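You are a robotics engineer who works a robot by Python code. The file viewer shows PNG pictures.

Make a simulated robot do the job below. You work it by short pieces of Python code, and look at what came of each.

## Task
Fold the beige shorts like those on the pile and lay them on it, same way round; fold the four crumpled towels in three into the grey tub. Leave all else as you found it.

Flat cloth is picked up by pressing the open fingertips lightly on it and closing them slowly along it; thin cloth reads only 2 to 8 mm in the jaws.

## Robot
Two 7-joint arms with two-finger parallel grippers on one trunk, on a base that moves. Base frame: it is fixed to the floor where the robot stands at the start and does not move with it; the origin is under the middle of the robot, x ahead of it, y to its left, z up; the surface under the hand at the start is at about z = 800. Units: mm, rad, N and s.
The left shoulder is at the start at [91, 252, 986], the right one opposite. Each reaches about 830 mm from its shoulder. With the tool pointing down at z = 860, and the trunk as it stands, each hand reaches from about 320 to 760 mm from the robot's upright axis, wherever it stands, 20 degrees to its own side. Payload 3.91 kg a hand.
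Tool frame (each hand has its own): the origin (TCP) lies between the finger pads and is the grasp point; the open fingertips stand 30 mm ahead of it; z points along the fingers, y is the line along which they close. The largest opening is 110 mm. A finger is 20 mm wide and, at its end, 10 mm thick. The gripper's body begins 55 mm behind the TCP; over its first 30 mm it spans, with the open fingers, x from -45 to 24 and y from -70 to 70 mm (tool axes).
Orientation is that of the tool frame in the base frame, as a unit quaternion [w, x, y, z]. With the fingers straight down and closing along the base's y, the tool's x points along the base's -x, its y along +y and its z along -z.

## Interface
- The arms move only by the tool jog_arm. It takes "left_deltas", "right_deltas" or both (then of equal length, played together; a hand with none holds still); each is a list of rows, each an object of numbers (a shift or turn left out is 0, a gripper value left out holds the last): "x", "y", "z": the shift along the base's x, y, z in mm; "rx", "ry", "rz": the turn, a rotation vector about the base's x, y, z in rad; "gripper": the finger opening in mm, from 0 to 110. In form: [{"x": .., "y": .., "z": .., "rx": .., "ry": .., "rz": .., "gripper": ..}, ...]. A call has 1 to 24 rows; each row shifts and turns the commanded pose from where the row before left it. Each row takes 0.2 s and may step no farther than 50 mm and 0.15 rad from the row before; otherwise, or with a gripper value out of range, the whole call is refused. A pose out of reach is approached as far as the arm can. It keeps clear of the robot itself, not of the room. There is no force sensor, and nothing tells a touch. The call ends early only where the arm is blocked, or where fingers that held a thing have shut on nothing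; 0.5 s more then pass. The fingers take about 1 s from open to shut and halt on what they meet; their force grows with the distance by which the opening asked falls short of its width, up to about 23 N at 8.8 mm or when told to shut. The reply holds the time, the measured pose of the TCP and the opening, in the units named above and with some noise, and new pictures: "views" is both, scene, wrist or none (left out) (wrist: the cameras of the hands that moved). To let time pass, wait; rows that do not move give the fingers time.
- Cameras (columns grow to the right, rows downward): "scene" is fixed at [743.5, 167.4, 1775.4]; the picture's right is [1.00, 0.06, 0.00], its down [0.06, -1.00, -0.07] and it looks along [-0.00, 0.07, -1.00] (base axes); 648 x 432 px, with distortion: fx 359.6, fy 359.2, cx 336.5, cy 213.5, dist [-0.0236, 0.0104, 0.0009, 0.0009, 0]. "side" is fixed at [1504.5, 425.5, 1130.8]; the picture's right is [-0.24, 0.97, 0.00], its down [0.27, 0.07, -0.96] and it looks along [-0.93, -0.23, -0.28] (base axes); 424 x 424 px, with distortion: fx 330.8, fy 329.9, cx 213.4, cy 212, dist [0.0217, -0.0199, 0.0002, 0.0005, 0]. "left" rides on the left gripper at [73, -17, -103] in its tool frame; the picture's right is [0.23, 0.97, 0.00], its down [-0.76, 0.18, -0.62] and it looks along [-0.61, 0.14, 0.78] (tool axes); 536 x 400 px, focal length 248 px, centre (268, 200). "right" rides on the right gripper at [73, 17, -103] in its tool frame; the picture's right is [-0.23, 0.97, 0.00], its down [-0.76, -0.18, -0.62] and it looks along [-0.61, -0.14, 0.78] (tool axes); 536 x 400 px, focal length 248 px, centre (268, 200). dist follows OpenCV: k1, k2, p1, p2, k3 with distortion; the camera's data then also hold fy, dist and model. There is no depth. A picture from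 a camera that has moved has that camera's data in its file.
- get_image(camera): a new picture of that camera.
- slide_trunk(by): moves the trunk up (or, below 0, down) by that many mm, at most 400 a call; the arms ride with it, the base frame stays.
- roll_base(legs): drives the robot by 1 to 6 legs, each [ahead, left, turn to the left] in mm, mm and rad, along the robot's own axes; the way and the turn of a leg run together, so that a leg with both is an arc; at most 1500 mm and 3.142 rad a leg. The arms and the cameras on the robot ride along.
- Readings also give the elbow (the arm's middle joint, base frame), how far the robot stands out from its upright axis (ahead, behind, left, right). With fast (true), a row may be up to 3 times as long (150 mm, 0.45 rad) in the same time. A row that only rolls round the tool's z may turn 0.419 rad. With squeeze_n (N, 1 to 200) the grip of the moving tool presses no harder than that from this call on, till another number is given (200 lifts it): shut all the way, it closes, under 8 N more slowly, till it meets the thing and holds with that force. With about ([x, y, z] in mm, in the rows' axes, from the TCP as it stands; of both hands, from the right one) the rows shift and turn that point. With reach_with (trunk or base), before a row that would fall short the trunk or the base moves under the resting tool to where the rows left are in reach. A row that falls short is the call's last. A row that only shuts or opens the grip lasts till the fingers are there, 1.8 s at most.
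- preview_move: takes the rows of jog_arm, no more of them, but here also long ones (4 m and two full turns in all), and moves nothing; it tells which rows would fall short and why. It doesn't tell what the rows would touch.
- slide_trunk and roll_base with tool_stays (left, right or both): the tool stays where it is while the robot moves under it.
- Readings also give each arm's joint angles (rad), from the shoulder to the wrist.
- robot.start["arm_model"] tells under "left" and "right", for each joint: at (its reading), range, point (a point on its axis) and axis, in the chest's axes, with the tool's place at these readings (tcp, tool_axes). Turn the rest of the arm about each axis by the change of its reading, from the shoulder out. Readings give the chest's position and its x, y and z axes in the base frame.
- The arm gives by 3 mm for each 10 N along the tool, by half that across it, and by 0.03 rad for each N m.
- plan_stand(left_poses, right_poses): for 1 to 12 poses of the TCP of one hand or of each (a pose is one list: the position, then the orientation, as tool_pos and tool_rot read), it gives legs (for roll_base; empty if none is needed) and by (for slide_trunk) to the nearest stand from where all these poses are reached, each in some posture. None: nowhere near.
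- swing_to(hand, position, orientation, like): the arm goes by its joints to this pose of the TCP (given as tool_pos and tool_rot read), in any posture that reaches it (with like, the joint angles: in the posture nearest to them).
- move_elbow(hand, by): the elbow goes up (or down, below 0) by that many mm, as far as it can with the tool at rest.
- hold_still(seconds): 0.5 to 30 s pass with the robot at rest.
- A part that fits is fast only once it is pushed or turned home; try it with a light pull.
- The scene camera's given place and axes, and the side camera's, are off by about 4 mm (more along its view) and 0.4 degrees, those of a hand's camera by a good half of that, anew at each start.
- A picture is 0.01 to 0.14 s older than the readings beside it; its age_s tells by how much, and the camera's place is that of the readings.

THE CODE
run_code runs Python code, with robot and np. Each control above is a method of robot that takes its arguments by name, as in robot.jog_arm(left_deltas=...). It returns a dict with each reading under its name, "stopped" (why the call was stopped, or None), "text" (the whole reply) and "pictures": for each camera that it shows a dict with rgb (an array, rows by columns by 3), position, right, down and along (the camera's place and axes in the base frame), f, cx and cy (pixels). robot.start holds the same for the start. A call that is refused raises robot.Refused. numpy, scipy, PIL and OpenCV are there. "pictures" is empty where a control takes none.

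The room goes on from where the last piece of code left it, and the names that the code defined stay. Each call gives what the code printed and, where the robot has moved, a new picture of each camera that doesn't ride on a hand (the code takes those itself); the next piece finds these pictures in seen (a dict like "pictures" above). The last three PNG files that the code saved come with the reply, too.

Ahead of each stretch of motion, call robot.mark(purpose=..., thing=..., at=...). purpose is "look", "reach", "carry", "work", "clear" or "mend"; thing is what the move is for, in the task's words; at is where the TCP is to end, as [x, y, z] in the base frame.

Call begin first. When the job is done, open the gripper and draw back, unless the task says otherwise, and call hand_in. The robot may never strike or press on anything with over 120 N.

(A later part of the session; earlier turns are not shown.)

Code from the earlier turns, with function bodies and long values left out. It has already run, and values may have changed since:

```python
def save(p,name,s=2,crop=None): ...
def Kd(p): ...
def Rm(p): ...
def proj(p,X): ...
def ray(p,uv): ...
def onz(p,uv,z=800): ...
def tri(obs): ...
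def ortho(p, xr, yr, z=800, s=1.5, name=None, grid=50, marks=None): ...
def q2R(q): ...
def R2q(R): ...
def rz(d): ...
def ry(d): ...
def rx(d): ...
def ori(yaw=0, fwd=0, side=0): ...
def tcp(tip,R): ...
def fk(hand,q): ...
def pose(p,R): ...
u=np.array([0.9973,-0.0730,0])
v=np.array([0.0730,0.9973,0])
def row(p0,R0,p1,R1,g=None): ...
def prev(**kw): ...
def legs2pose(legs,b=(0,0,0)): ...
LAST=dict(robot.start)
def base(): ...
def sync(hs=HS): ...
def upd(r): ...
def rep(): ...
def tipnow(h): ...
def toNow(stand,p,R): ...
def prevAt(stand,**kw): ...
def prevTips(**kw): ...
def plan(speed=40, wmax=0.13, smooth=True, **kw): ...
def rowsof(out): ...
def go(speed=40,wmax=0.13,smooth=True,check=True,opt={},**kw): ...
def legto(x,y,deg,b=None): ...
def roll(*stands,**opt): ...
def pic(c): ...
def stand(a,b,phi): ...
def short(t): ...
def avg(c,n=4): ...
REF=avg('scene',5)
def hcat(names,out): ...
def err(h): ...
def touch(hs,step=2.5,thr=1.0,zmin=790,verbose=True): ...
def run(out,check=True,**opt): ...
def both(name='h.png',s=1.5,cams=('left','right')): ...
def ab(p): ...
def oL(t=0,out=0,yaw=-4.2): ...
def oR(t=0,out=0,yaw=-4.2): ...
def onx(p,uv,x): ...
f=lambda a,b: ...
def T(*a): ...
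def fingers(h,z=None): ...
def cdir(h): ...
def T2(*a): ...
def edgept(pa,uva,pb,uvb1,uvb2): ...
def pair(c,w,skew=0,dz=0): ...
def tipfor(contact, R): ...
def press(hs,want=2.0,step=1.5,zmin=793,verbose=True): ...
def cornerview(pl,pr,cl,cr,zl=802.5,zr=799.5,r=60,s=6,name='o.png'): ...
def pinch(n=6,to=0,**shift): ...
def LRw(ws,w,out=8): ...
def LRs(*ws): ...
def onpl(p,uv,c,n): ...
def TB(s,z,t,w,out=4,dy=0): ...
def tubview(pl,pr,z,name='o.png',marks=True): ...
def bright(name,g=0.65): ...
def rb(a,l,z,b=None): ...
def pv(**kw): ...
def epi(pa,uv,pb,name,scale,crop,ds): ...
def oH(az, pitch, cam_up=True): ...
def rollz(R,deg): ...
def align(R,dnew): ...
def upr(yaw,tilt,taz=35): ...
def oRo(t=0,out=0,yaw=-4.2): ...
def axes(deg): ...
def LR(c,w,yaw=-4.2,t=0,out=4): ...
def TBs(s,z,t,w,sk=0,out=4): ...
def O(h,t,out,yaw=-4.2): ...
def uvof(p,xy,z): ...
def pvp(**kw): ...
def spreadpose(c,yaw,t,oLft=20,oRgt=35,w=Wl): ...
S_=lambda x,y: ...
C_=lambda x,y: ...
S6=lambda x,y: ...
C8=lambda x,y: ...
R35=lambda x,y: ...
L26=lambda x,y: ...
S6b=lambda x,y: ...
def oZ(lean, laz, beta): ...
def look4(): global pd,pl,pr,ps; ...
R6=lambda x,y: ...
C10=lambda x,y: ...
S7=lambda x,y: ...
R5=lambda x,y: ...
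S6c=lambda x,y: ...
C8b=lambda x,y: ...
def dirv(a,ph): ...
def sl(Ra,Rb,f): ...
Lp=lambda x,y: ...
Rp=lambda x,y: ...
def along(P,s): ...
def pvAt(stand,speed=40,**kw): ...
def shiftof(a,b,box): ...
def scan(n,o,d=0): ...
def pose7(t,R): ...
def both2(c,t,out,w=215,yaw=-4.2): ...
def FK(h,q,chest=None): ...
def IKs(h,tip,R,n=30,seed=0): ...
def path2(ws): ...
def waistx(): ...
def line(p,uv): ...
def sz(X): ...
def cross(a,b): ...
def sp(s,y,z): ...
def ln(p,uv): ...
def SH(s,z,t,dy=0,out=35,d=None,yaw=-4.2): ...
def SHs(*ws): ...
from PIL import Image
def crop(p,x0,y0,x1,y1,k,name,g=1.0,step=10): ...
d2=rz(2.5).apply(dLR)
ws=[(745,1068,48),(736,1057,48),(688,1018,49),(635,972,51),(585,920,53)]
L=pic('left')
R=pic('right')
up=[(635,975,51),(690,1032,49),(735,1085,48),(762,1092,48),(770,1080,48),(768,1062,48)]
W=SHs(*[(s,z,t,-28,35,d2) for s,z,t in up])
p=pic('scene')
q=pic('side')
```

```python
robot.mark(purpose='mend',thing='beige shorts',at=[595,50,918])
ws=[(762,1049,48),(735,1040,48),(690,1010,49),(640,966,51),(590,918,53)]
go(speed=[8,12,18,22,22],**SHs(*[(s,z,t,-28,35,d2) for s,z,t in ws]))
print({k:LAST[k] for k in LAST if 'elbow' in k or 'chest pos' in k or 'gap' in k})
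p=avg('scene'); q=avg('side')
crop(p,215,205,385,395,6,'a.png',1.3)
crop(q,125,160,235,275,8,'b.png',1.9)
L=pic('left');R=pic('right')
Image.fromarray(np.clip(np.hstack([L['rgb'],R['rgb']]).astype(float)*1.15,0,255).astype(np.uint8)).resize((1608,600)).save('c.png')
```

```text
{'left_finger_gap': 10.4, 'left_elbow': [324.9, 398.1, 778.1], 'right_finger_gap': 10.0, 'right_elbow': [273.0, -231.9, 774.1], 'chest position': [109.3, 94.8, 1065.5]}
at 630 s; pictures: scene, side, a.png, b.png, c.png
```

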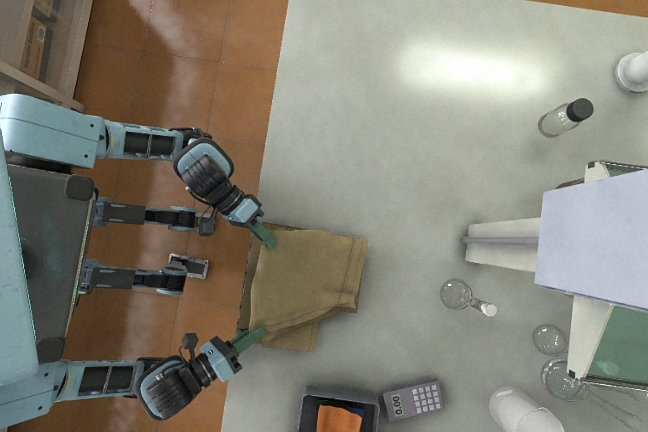

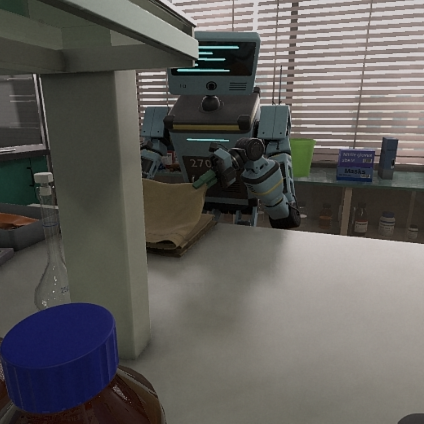

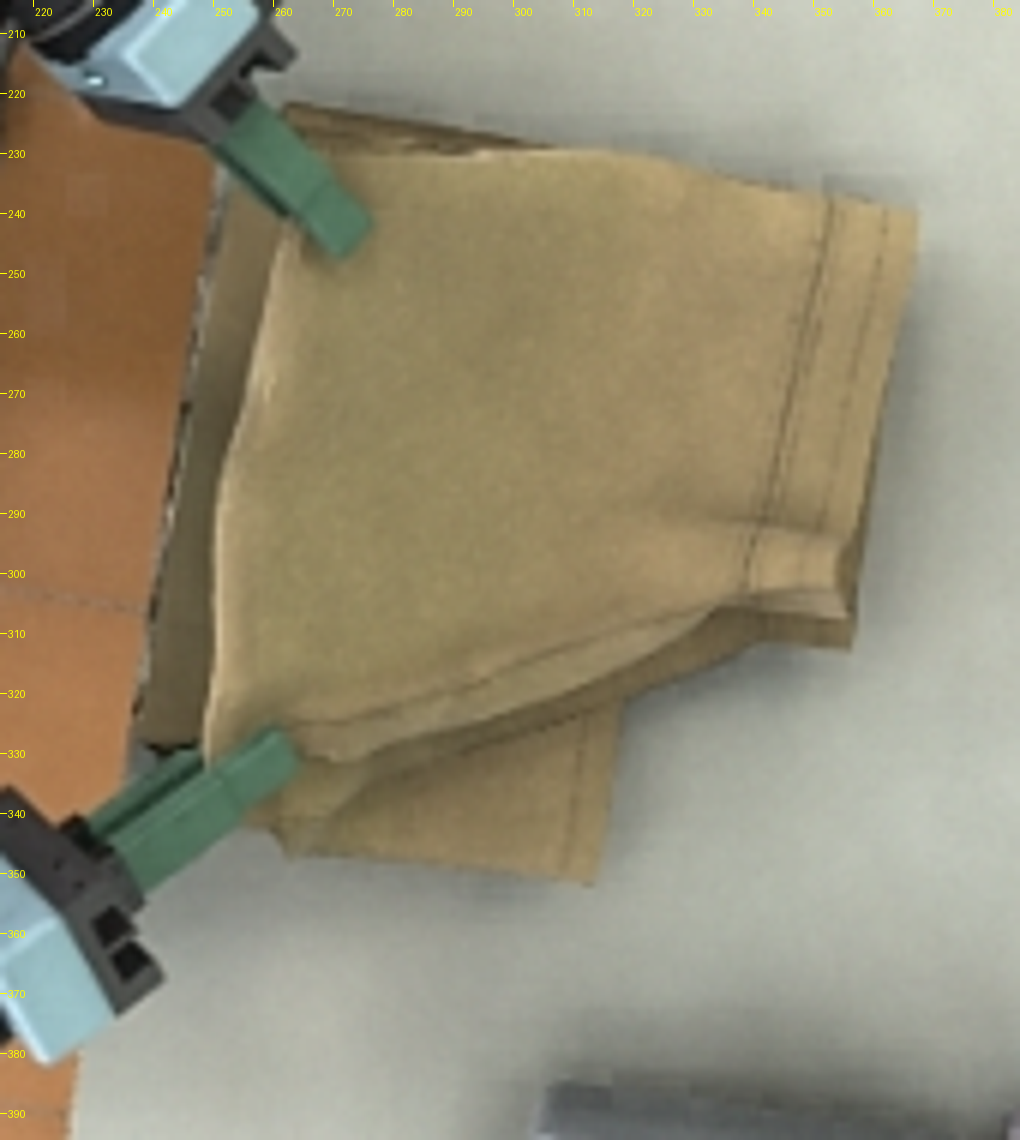

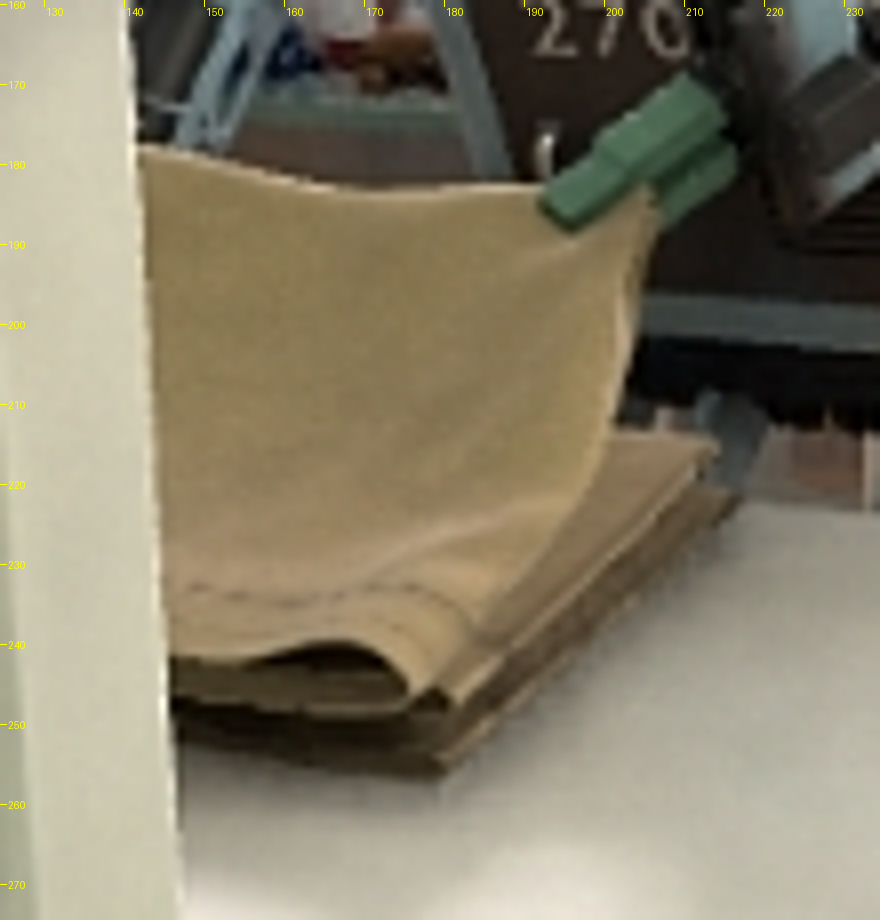

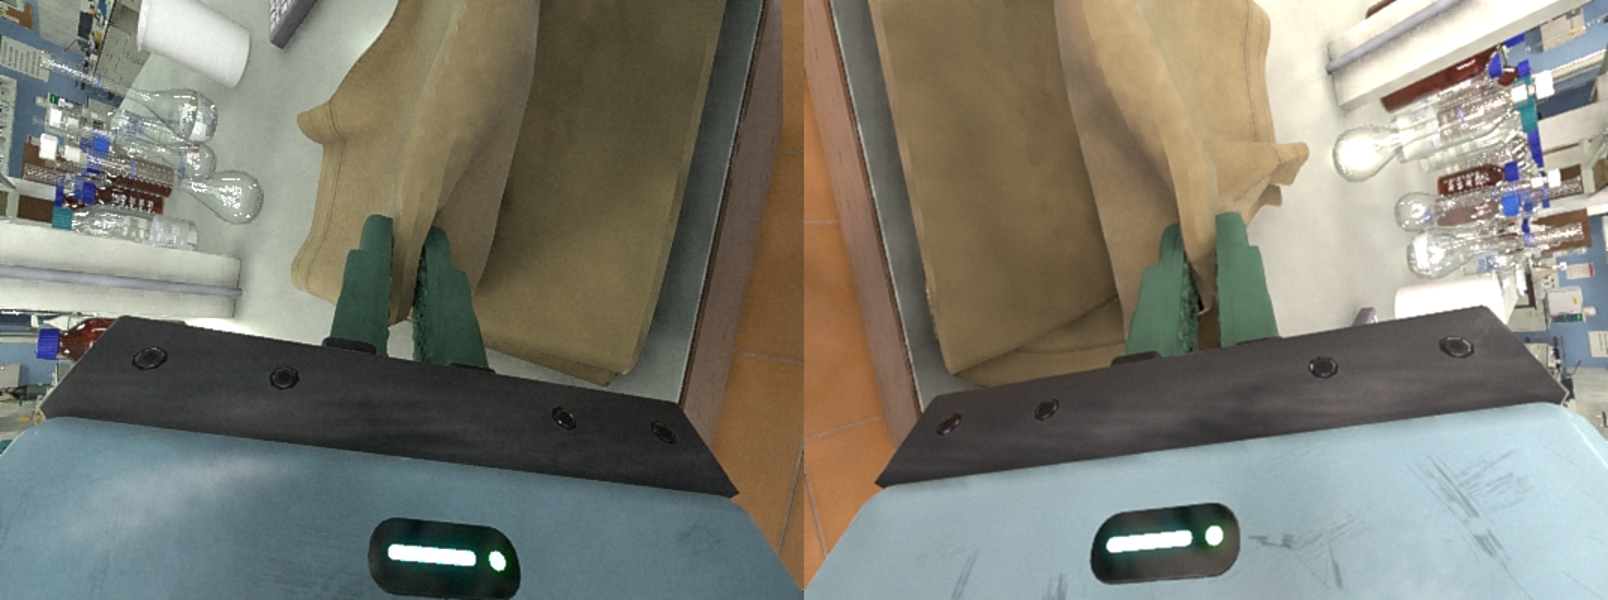

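```python
robot.mark(purpose='mend',thing='beige shorts',at=[541,53,853])
ws=[(563,888,55),(546,864,56),(537,853,56)]
go(speed=[16,12,7],**SHs(*[(s,z,t,-27,35,d2) for s,z,t in ws]))
print({k:LAST[k] for k in LAST if 'elbow' in k or 'chest pos' in k or 'gap' in k})
p=avg('scene'); q=avg('side')
MK=[(792,170),(776,-20),(697,-109),(681,-126),(525,185),(503,-80)]
ortho(p,(440,860),(-200,280),835,2.2,'a.png',marks=MK)
crop(q,125,160,235,275,8,'b.png',1.9)
L=pic('left');R=pic('right')
Image.fromarray(np.clip(np.hstack([L['rgb'],R['rgb']]).astype(float)*1.15,0,255).astype(np.uint8)).resize((1608,600)).save('c.png')
```

```text
{'left_finger_gap': 10.4, 'left_elbow': [231.2, 420.9, 741.0], 'right_finger_gap': 10.0, 'right_elbow': [172.0, -237.0, 736.0], 'chest position': [109.2, 94.8, 1065.2]}
at 632 s; pictures: scene, side, a.png, b.png, c.png
```

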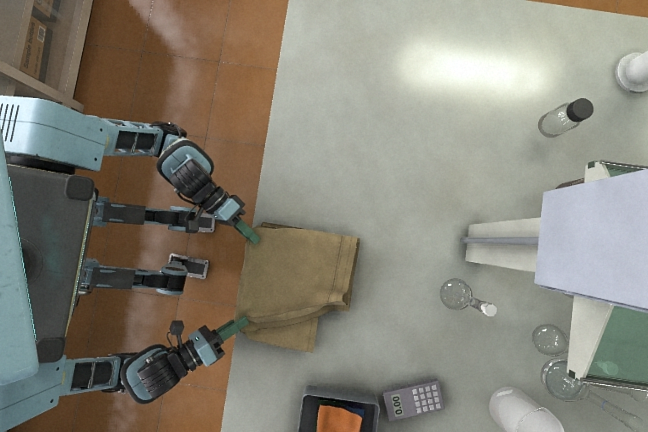

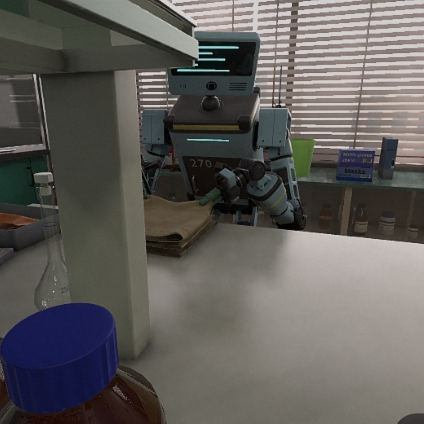

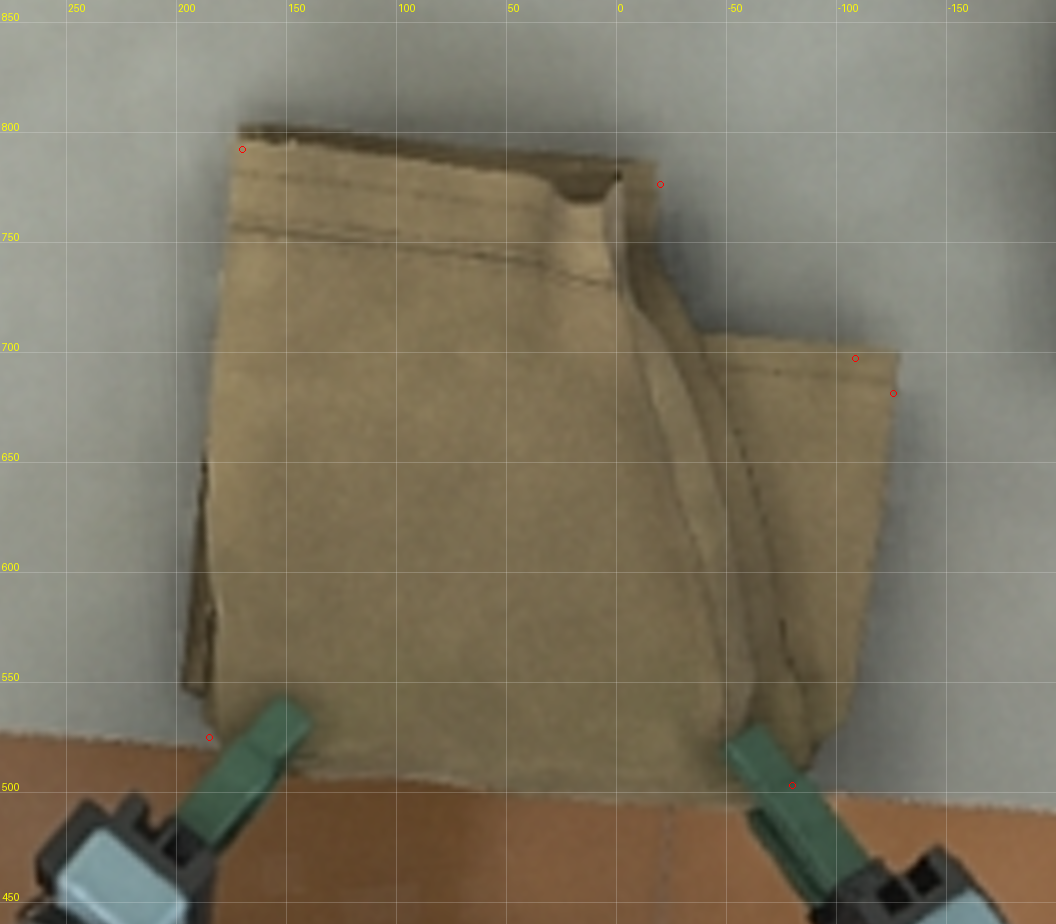

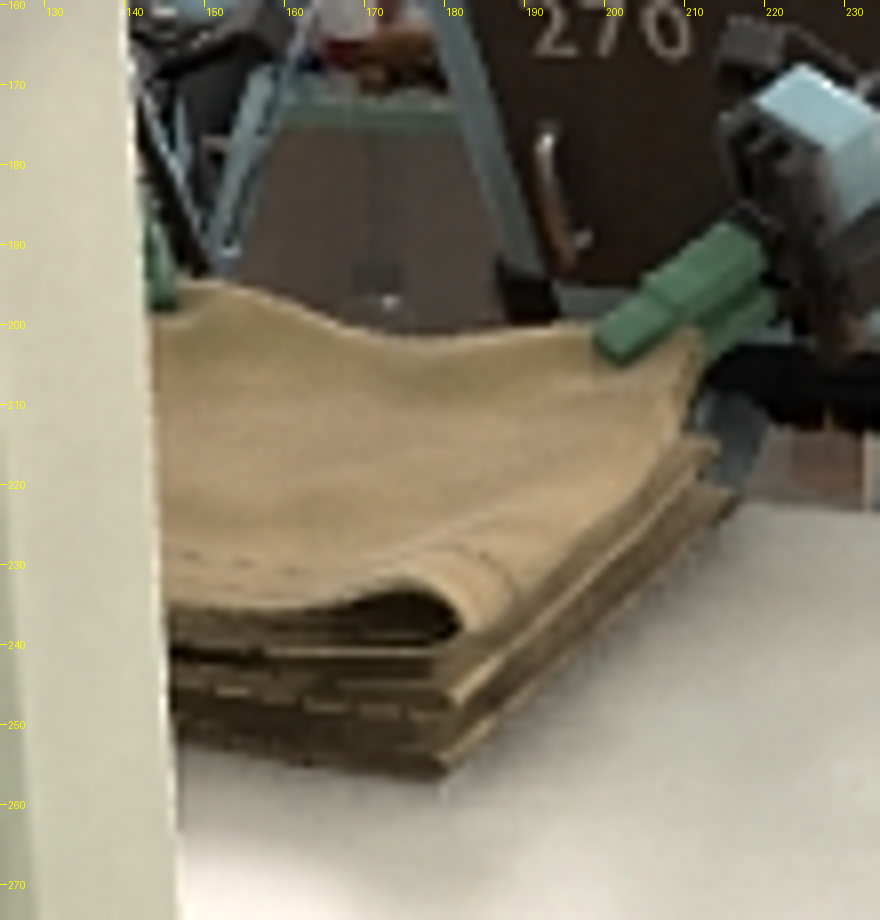

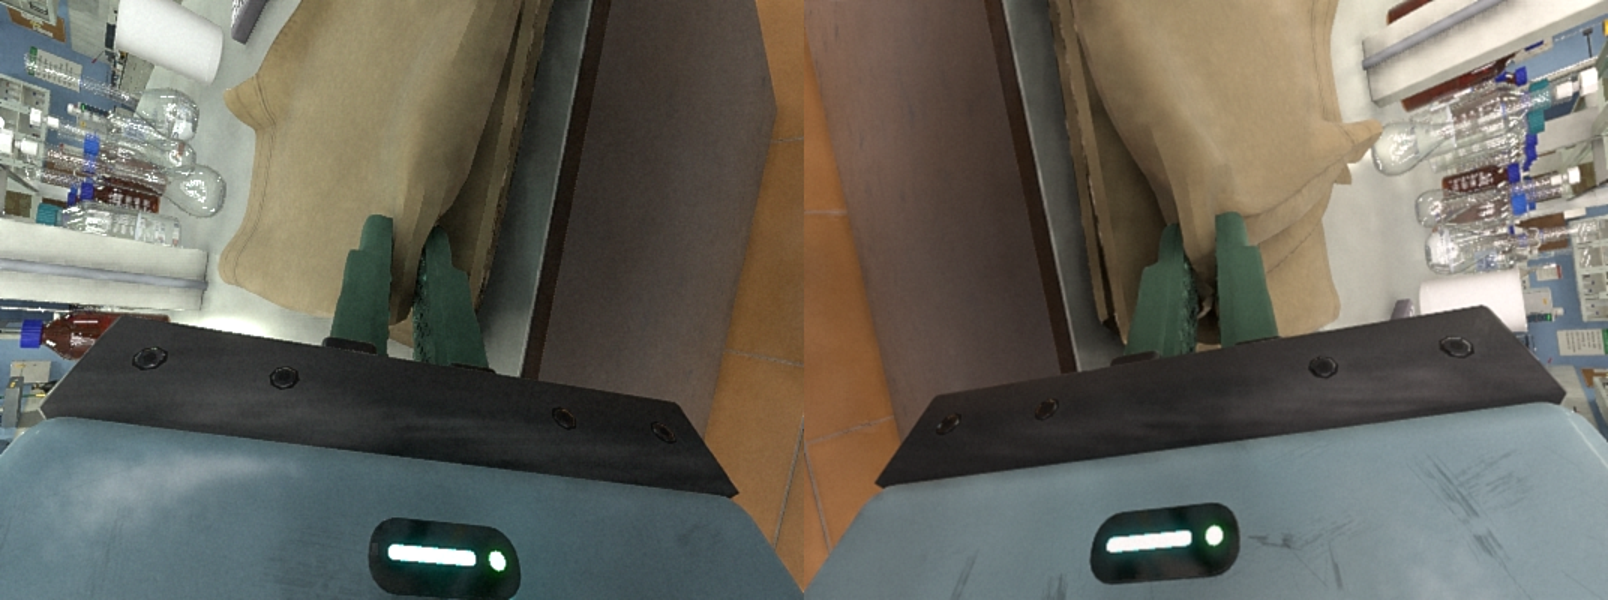

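```python
tl,tr=tipnow('left'),tipnow('right');Z=np.array([0,0,1.])
robot.mark(purpose='clear',thing='beige shorts',at=(tl-55*u+50*v+20*Z).round().tolist())
r=pinch(3,28,left=5*Z,right=5*Z)
go(speed=[9,12,20],left=[(tl-18*u+16*v+5*Z,None,30),(tl-42*u+36*v+6*Z,None,34),(tl-62*u+58*v+35*Z,None,40)],
   right=[(tr-18*u-16*v+5*Z,None,30),(tr-42*u-36*v+6*Z,None,34),(tr-62*u-58*v+35*Z,None,40)])
print({k:LAST[k] for k in LAST if 'elbow' in k or 'chest pos' in k or 'gap' in k})
p=avg('scene'); q=avg('side')
ortho(p,(440,860),(-200,280),840,2.2,'a.png',marks=MK)
crop(q,125,160,235,275,8,'b.png',1.9)
L=pic('left');R=pic('right')
Image.fromarray(np.clip(np.hstack([L['rgb'],R['rgb']]).astype(float)*1.15,0,255).astype(np.uint8)).resize((1608,600)).save('c.png')
```

```text
Traceback (most recent call last):
  File "code261", line 4, in <module>
    go(speed=[9,12,20],left=[(tl-18*u+16*v+5*Z,None,30),(tl-42*u+36*v+6*Z,None,34),(tl-62*u+58*v+35*Z,None,40)],
    ~~^^^^^^^^^^^^^^^^^^^^^^^^^^^^^^^^^^^^^^^^^^^^^^^^^^^^^^^^^^^^^^^^^^^^^^^^^^^^^^^^^^^^^^^^^^^^^^^^^^^^^^^^^^
  File "code7", line 79, in go
    return run(plan(speed,wmax,smooth,**kw),check,**opt)
  File "code14", line 10, in run
    if 'every row is in reach' not in t: raise RuntimeError('PREVIEW rows %d-%d of %d: '%(a,b,N)+t)
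                                         ^^^^^^^^^^^^^^^^^^^^^^^^^^^^^^^^^^^^^^^^^^^^^^^^^^^^^^^^^^
RuntimeError: PREVIEW rows 0-8 of 8: left hand would fall short: row 5, 6, 7, 8 (row 5: joint 4 at its end (1 is at the shoulder); short by 10.0 mm and 0.0 rad; the last pose is in reach with the trunk moved by 100.0 mm; with reach_with the robot looks for a place from which the rows are in reach)
right hand would fall short: row 5, 6, 7, 8 (row 5: joint 4 at its end (1 is at the shoulder); short by 5.0 mm and 0.0 rad; the last pose is in reach with the trunk moved by 100.0 mm; with reach_with the robot looks for a place from which the rows are in reach)
at 633 s; pictures: scene, side
```

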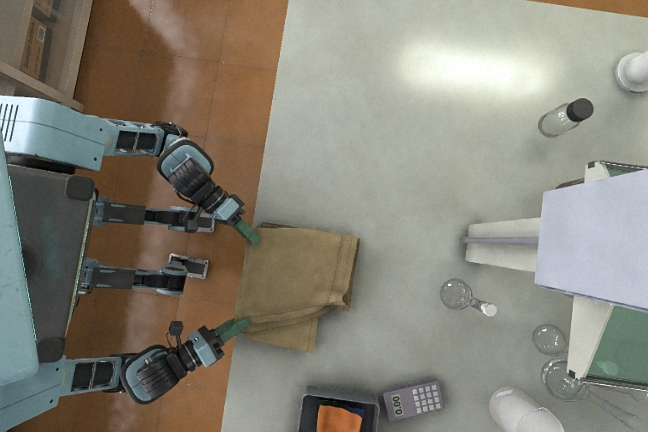

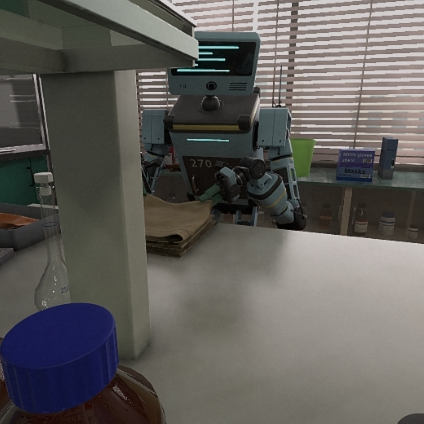

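```python
def WD(spec):
    return dict(left=[(tl+a*u+b*v+c*Z,oL(t,o),g) for a,b,c,t,o,g in spec],right=[(tr+a*u-b*v+c*Z,oR(t,o),g) for a,b,c,t,o,g in spec])
for spec in ([(-16,18,5,56,35,30),(-30,42,6,54,36,34),(-38,72,25,48,38,40)],
             [(-16,18,5,54,35,30),(-34,42,6,50,35,34),(-46,68,25,42,35,40)],
             [(-12,20,5,56,35,30),(-22,50,6,54,36,34),(-26,85,25,48,38,40)]):
    print(pv(speed=[9,12,20],**WD(spec)))
```

```text
(7, 'every row is in reach')
(7, 'left hand would fall short: row 6 (row 6: joint 4 at its end (1 is at the shoulder); short by 9.0 mm and 0.035 rad; the last pose is in reach with the trunk moved by 50.0 mm; with reach_with the robot looks for a place from which the rows are in reach)')
(8, 'every row is in reach')
at 633 s; pictures: scene, side
```

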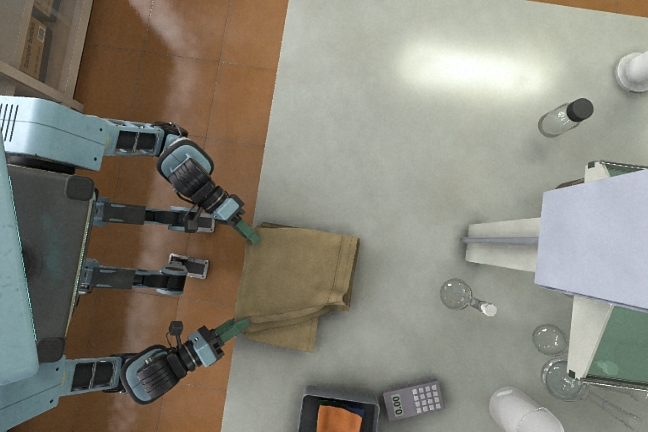

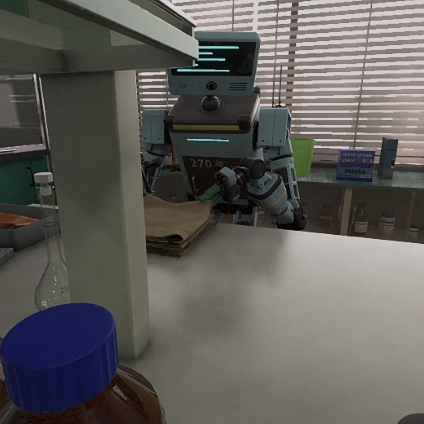

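```python
robot.mark(purpose='clear',thing='beige shorts',at=(tl-38*u+72*v+14*Z).round().tolist())
go(speed=[9,11,16],**WD([(-16,18,5,56,35,30),(-31,42,6,55,36,34),(-38,72,14,52,38,38)]))
print({k:LAST[k] for k in LAST if 'elbow' in k or 'chest pos' in k or 'gap' in k})
p=avg('scene'); q=avg('side')
ortho(p,(440,860),(-200,280),840,2.2,'a.png',marks=MK)
crop(q,125,160,235,275,8,'b.png',1.9)
L=pic('left');R=pic('right')
Image.fromarray(np.clip(np.hstack([L['rgb'],R['rgb']]).astype(float)*1.15,0,255).astype(np.uint8)).resize((1608,600)).save('c.png')
```

```text
{'left_finger_gap': 36.8, 'left_elbow': [200.9, 488.1, 757.9], 'right_finger_gap': 39.2, 'right_elbow': [140.1, -296.3, 751.8], 'chest position': [109.2, 94.8, 1065.4]}
at 635 s; pictures: scene, side, a.png, b.png, c.png
```

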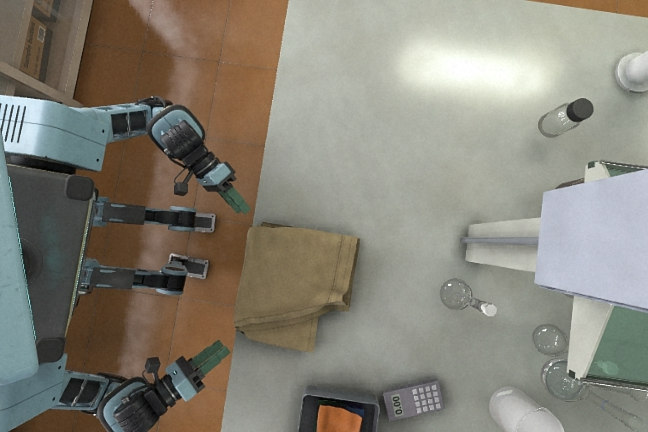

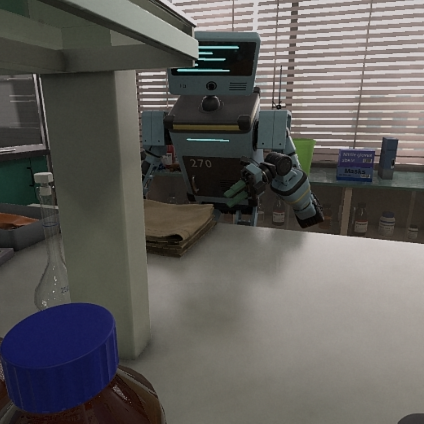

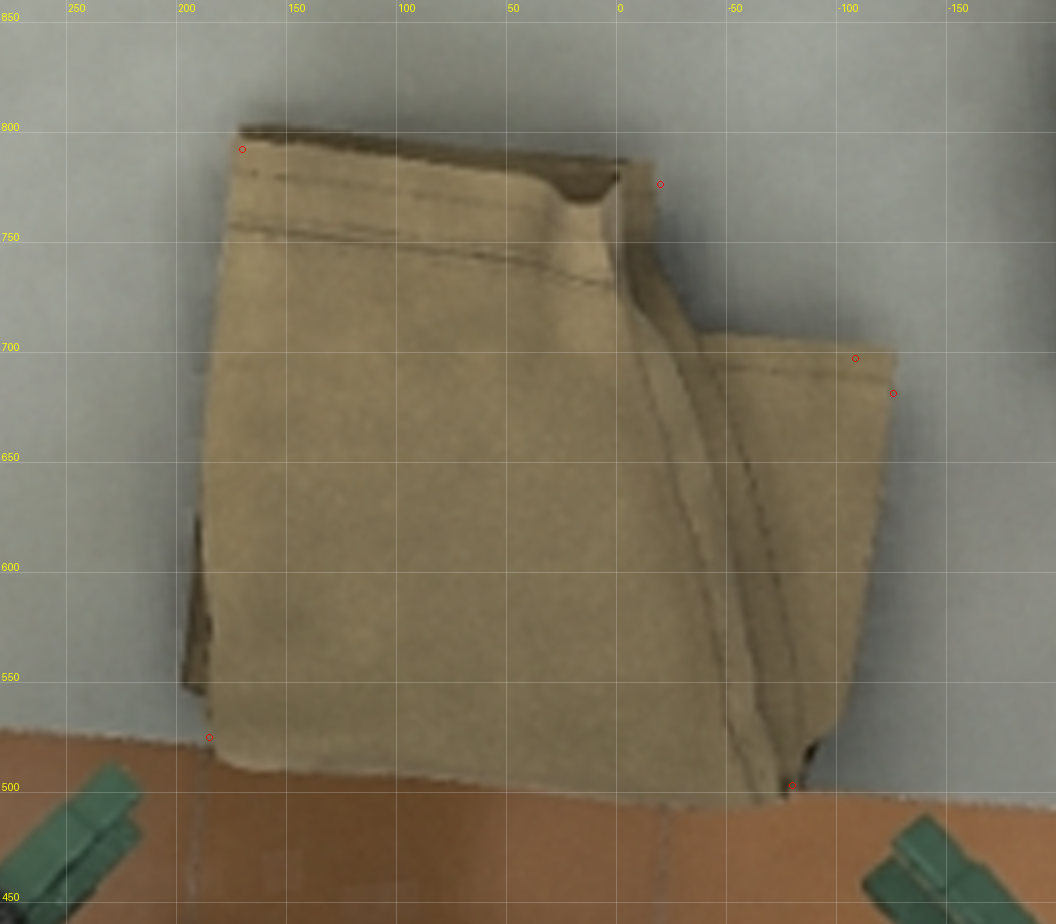

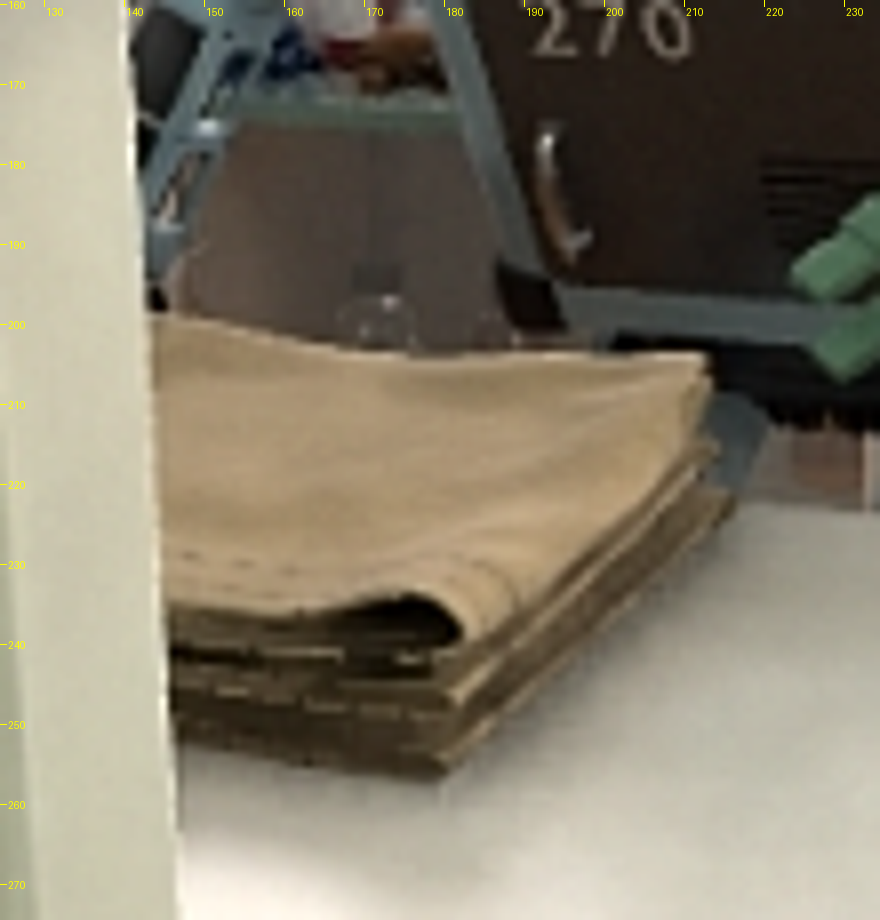

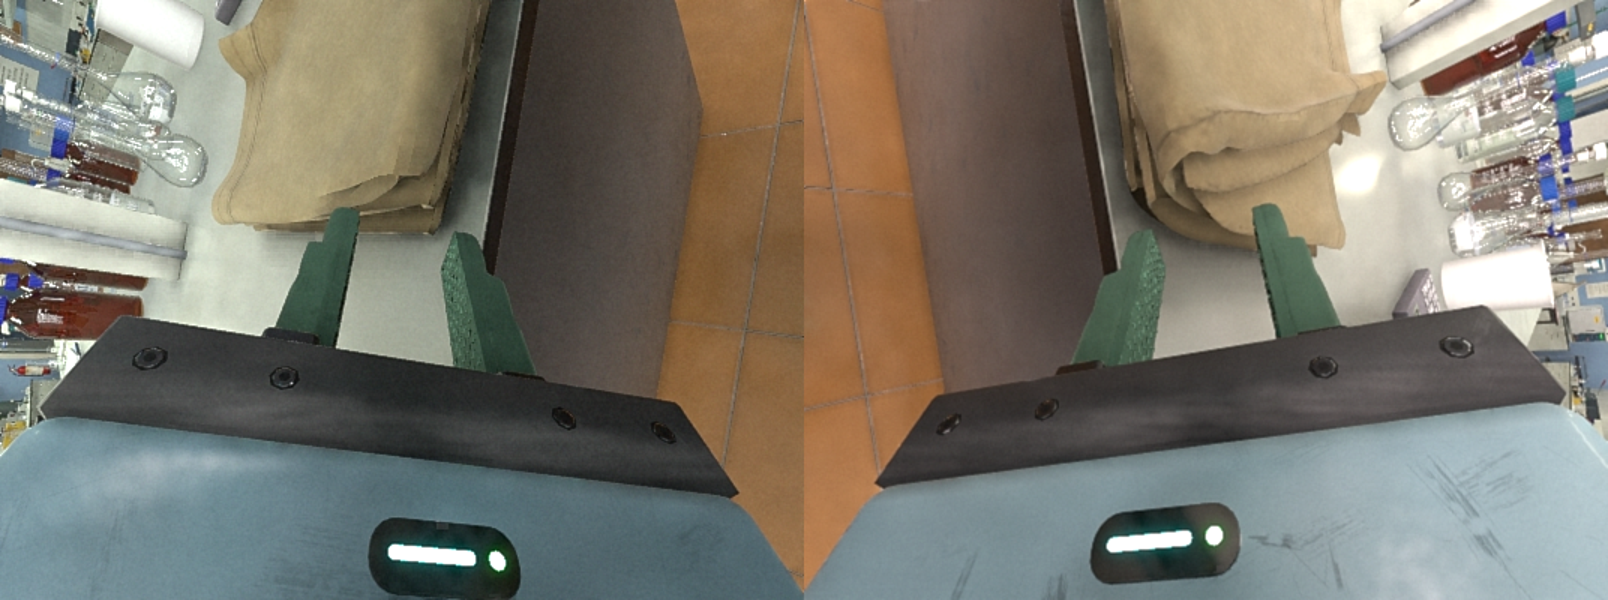

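```python
L=avg('left');R=avg('right')
crop(L,125,0,325,170,5,'a.png',1.15,20)
crop(R,195,0,405,180,6,'b.png',1.15,20)
crop(p,290,270,370,350,11,'c.png',1.4)
```

```text
at 635 s; pictures: a.png, b.png, c.png
```

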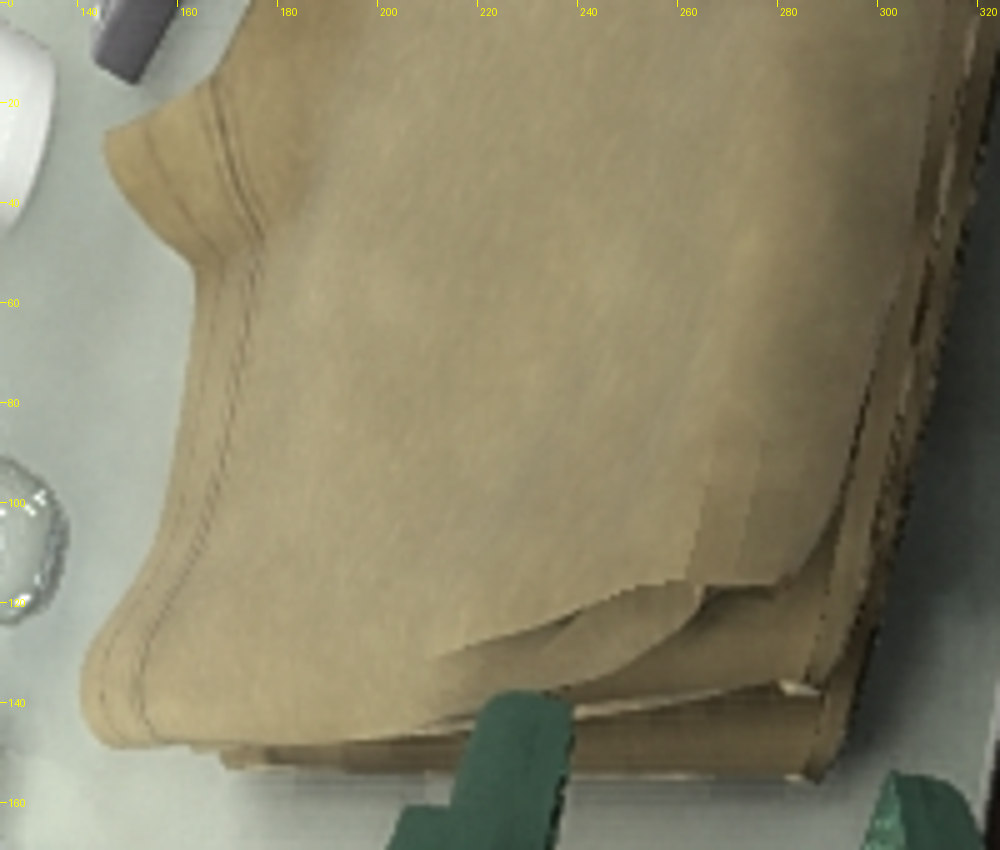

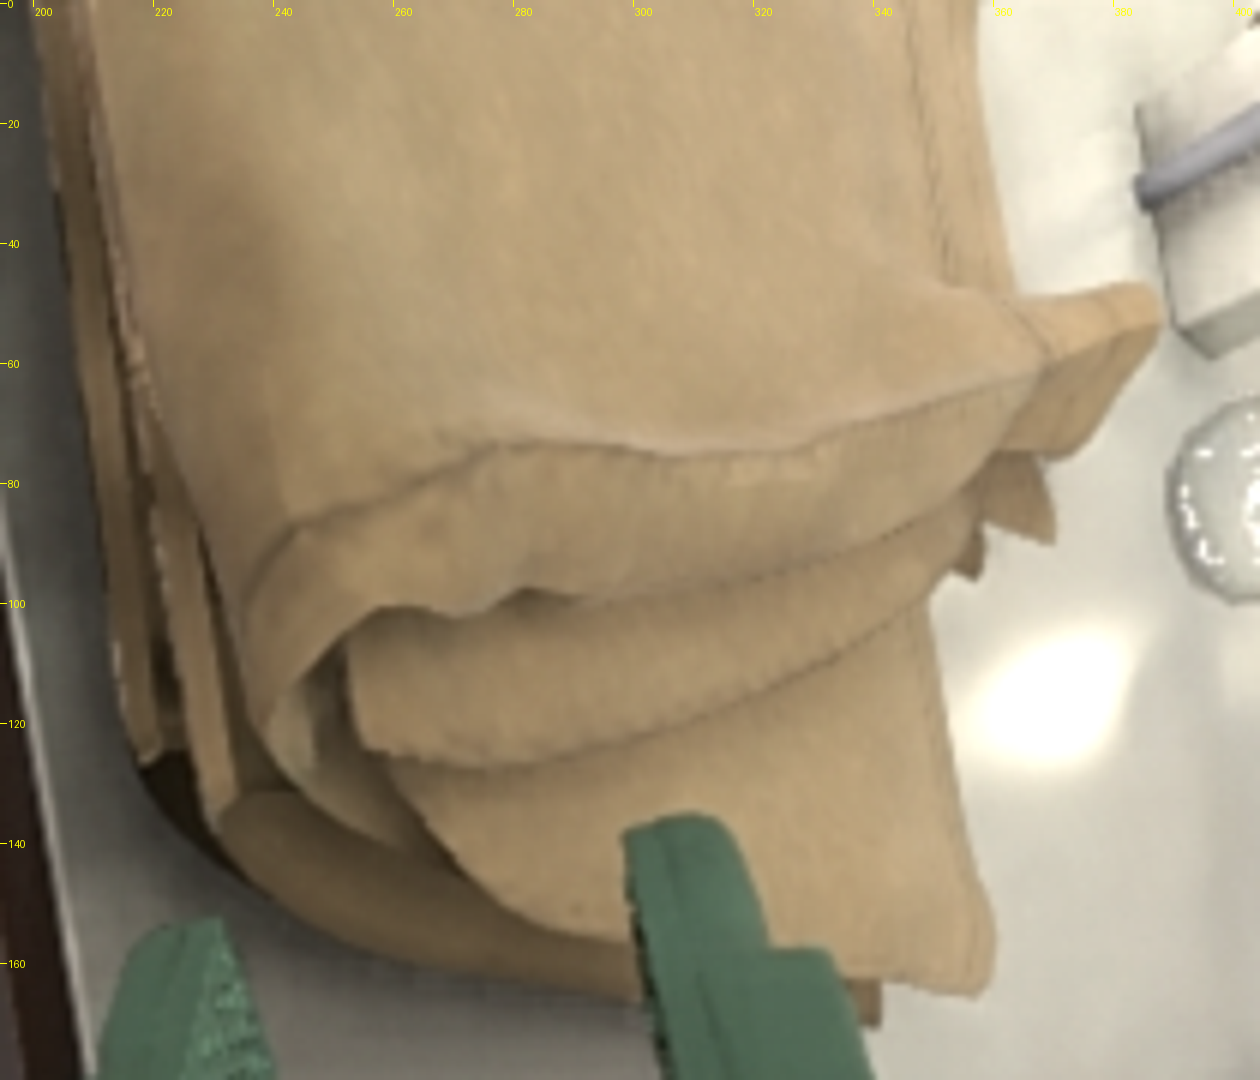

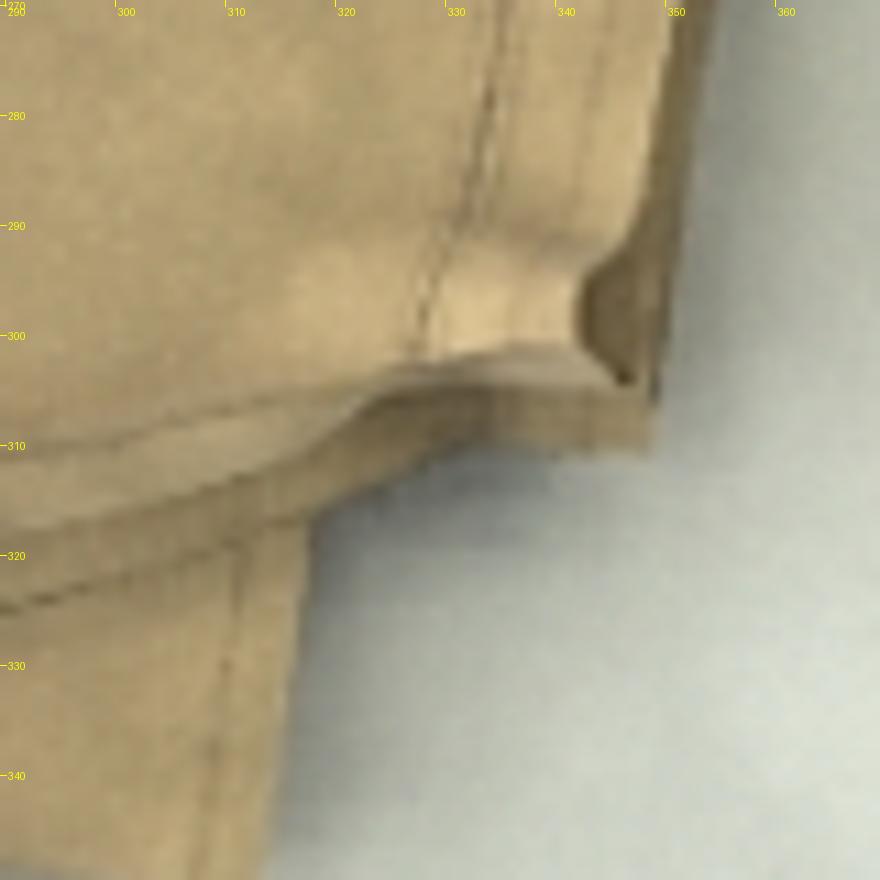

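```python
for nm,obs in [('crest far',[(p,(342,298)),(L,(145.5,28)),(R,(386,49))]),
               ('crest at band seam',[(p,(327.5,299)),(L,(166,16)),(R,(366,54))]),
               ('left foot',[(p,(347.5,288)),(L,(163.5,54))]),
               ('right foot',[(p,(346.5,304.5)),(R,(372,75))]),
               ('low corner',[(p,(349,311)),(R,(370,90))]),
               ('flap corner',[(p,(313,351)),(R,(358,165))]),
               ('left arch',[(L,(141,138)),(q,(175,233.5))]),
               ]:
    X,e=T2(*[(c,uv,1,(0,0)) for c,uv in obs]);print(nm,X,e,'s,v',round(X@u,1),round(X@v,1))
print({k:np.round(LAST[k],2).tolist() for k in LAST if 'joint' in k and not isinstance(LAST[k],str)})
```

```text
crest far [771.7  21.8 871.2] [(2.1, -0.9), (5.3, -3.7), (2.9, -4.6)] s,v 768.0 78.1
crest at band seam [735.5  14.4 858.5] [(2.0, -0.7), (6.5, -3.0), (4.0, -4.8)] s,v 732.5 68.1
left foot [780.9  43.4 845.8] [(0.5, -0.8), (0.4, -1.8)] s,v 775.6 100.3
right foot [780.3  -2.3 839.2] [(0.1, 0.2), (-0.2, -0.3)] s,v 778.4 54.7
low corner [788.  -19.8 829.5] [(0.0, 0.0), (-0.0, -0.1)] s,v 787.3 37.8
flap corner [ 701.4 -128.   826. ] [(-0.0, -0.2), (0.2, 0.3)] s,v 708.9 -76.5
left arch [803.4 164.3 856.8] [(-3.5, -5.6), (2.8, 2.4)] s,v 789.2 222.5
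{'left_joint angles': [0.62, 0.46, -0.0, 2.51, -2.23, 1.37, -1.26], 'right_joint angles': [0.61, 0.41, 0.08, 2.49, -2.17, 1.42, -1.35], "left joints allow a turn about the tool's z of": [2.44, -2.44], "right joints allow a turn about the tool's z of": [2.44, -2.44]}
at 635 s; pictures: none, as the robot has not moved
```

```python
p2=avg('scene',6)
print('drift of shorts (mean abs diff)',np.abs(p2['rgb'][220:355,232:362].astype(float)-p['rgb'][220:355,232:362]).mean())
ortho(REF,(440,1150),(-560,330),825,1.0,'a1.png',marks=MK,grid=100)
ortho(p2,(440,1150),(-560,330),825,1.0,'a2.png',marks=MK,grid=100)
hcat(['a1.png','a2.png'],'a.png')
d=np.abs(p2['rgb'].astype(float)/p2['rgb'].mean()-REF['rgb'].astype(float)/REF['rgb'].mean()).mean(2)
Image.fromarray(np.clip(d*400,0,255).astype(np.uint8)).resize((1296,864)).save('b.png')
print(pv(speed=30,left=[(tl-35*u+150*v+70*Z,oL(45,35),80)],right=[(tr-45*u-140*v+90*Z,oR(45,35),80)]))
```

```text
drift of shorts (mean abs diff) 0.9368281101614435
(4, 'every row is in reach')
at 635 s; pictures: scene, side, a.png, b.png
```

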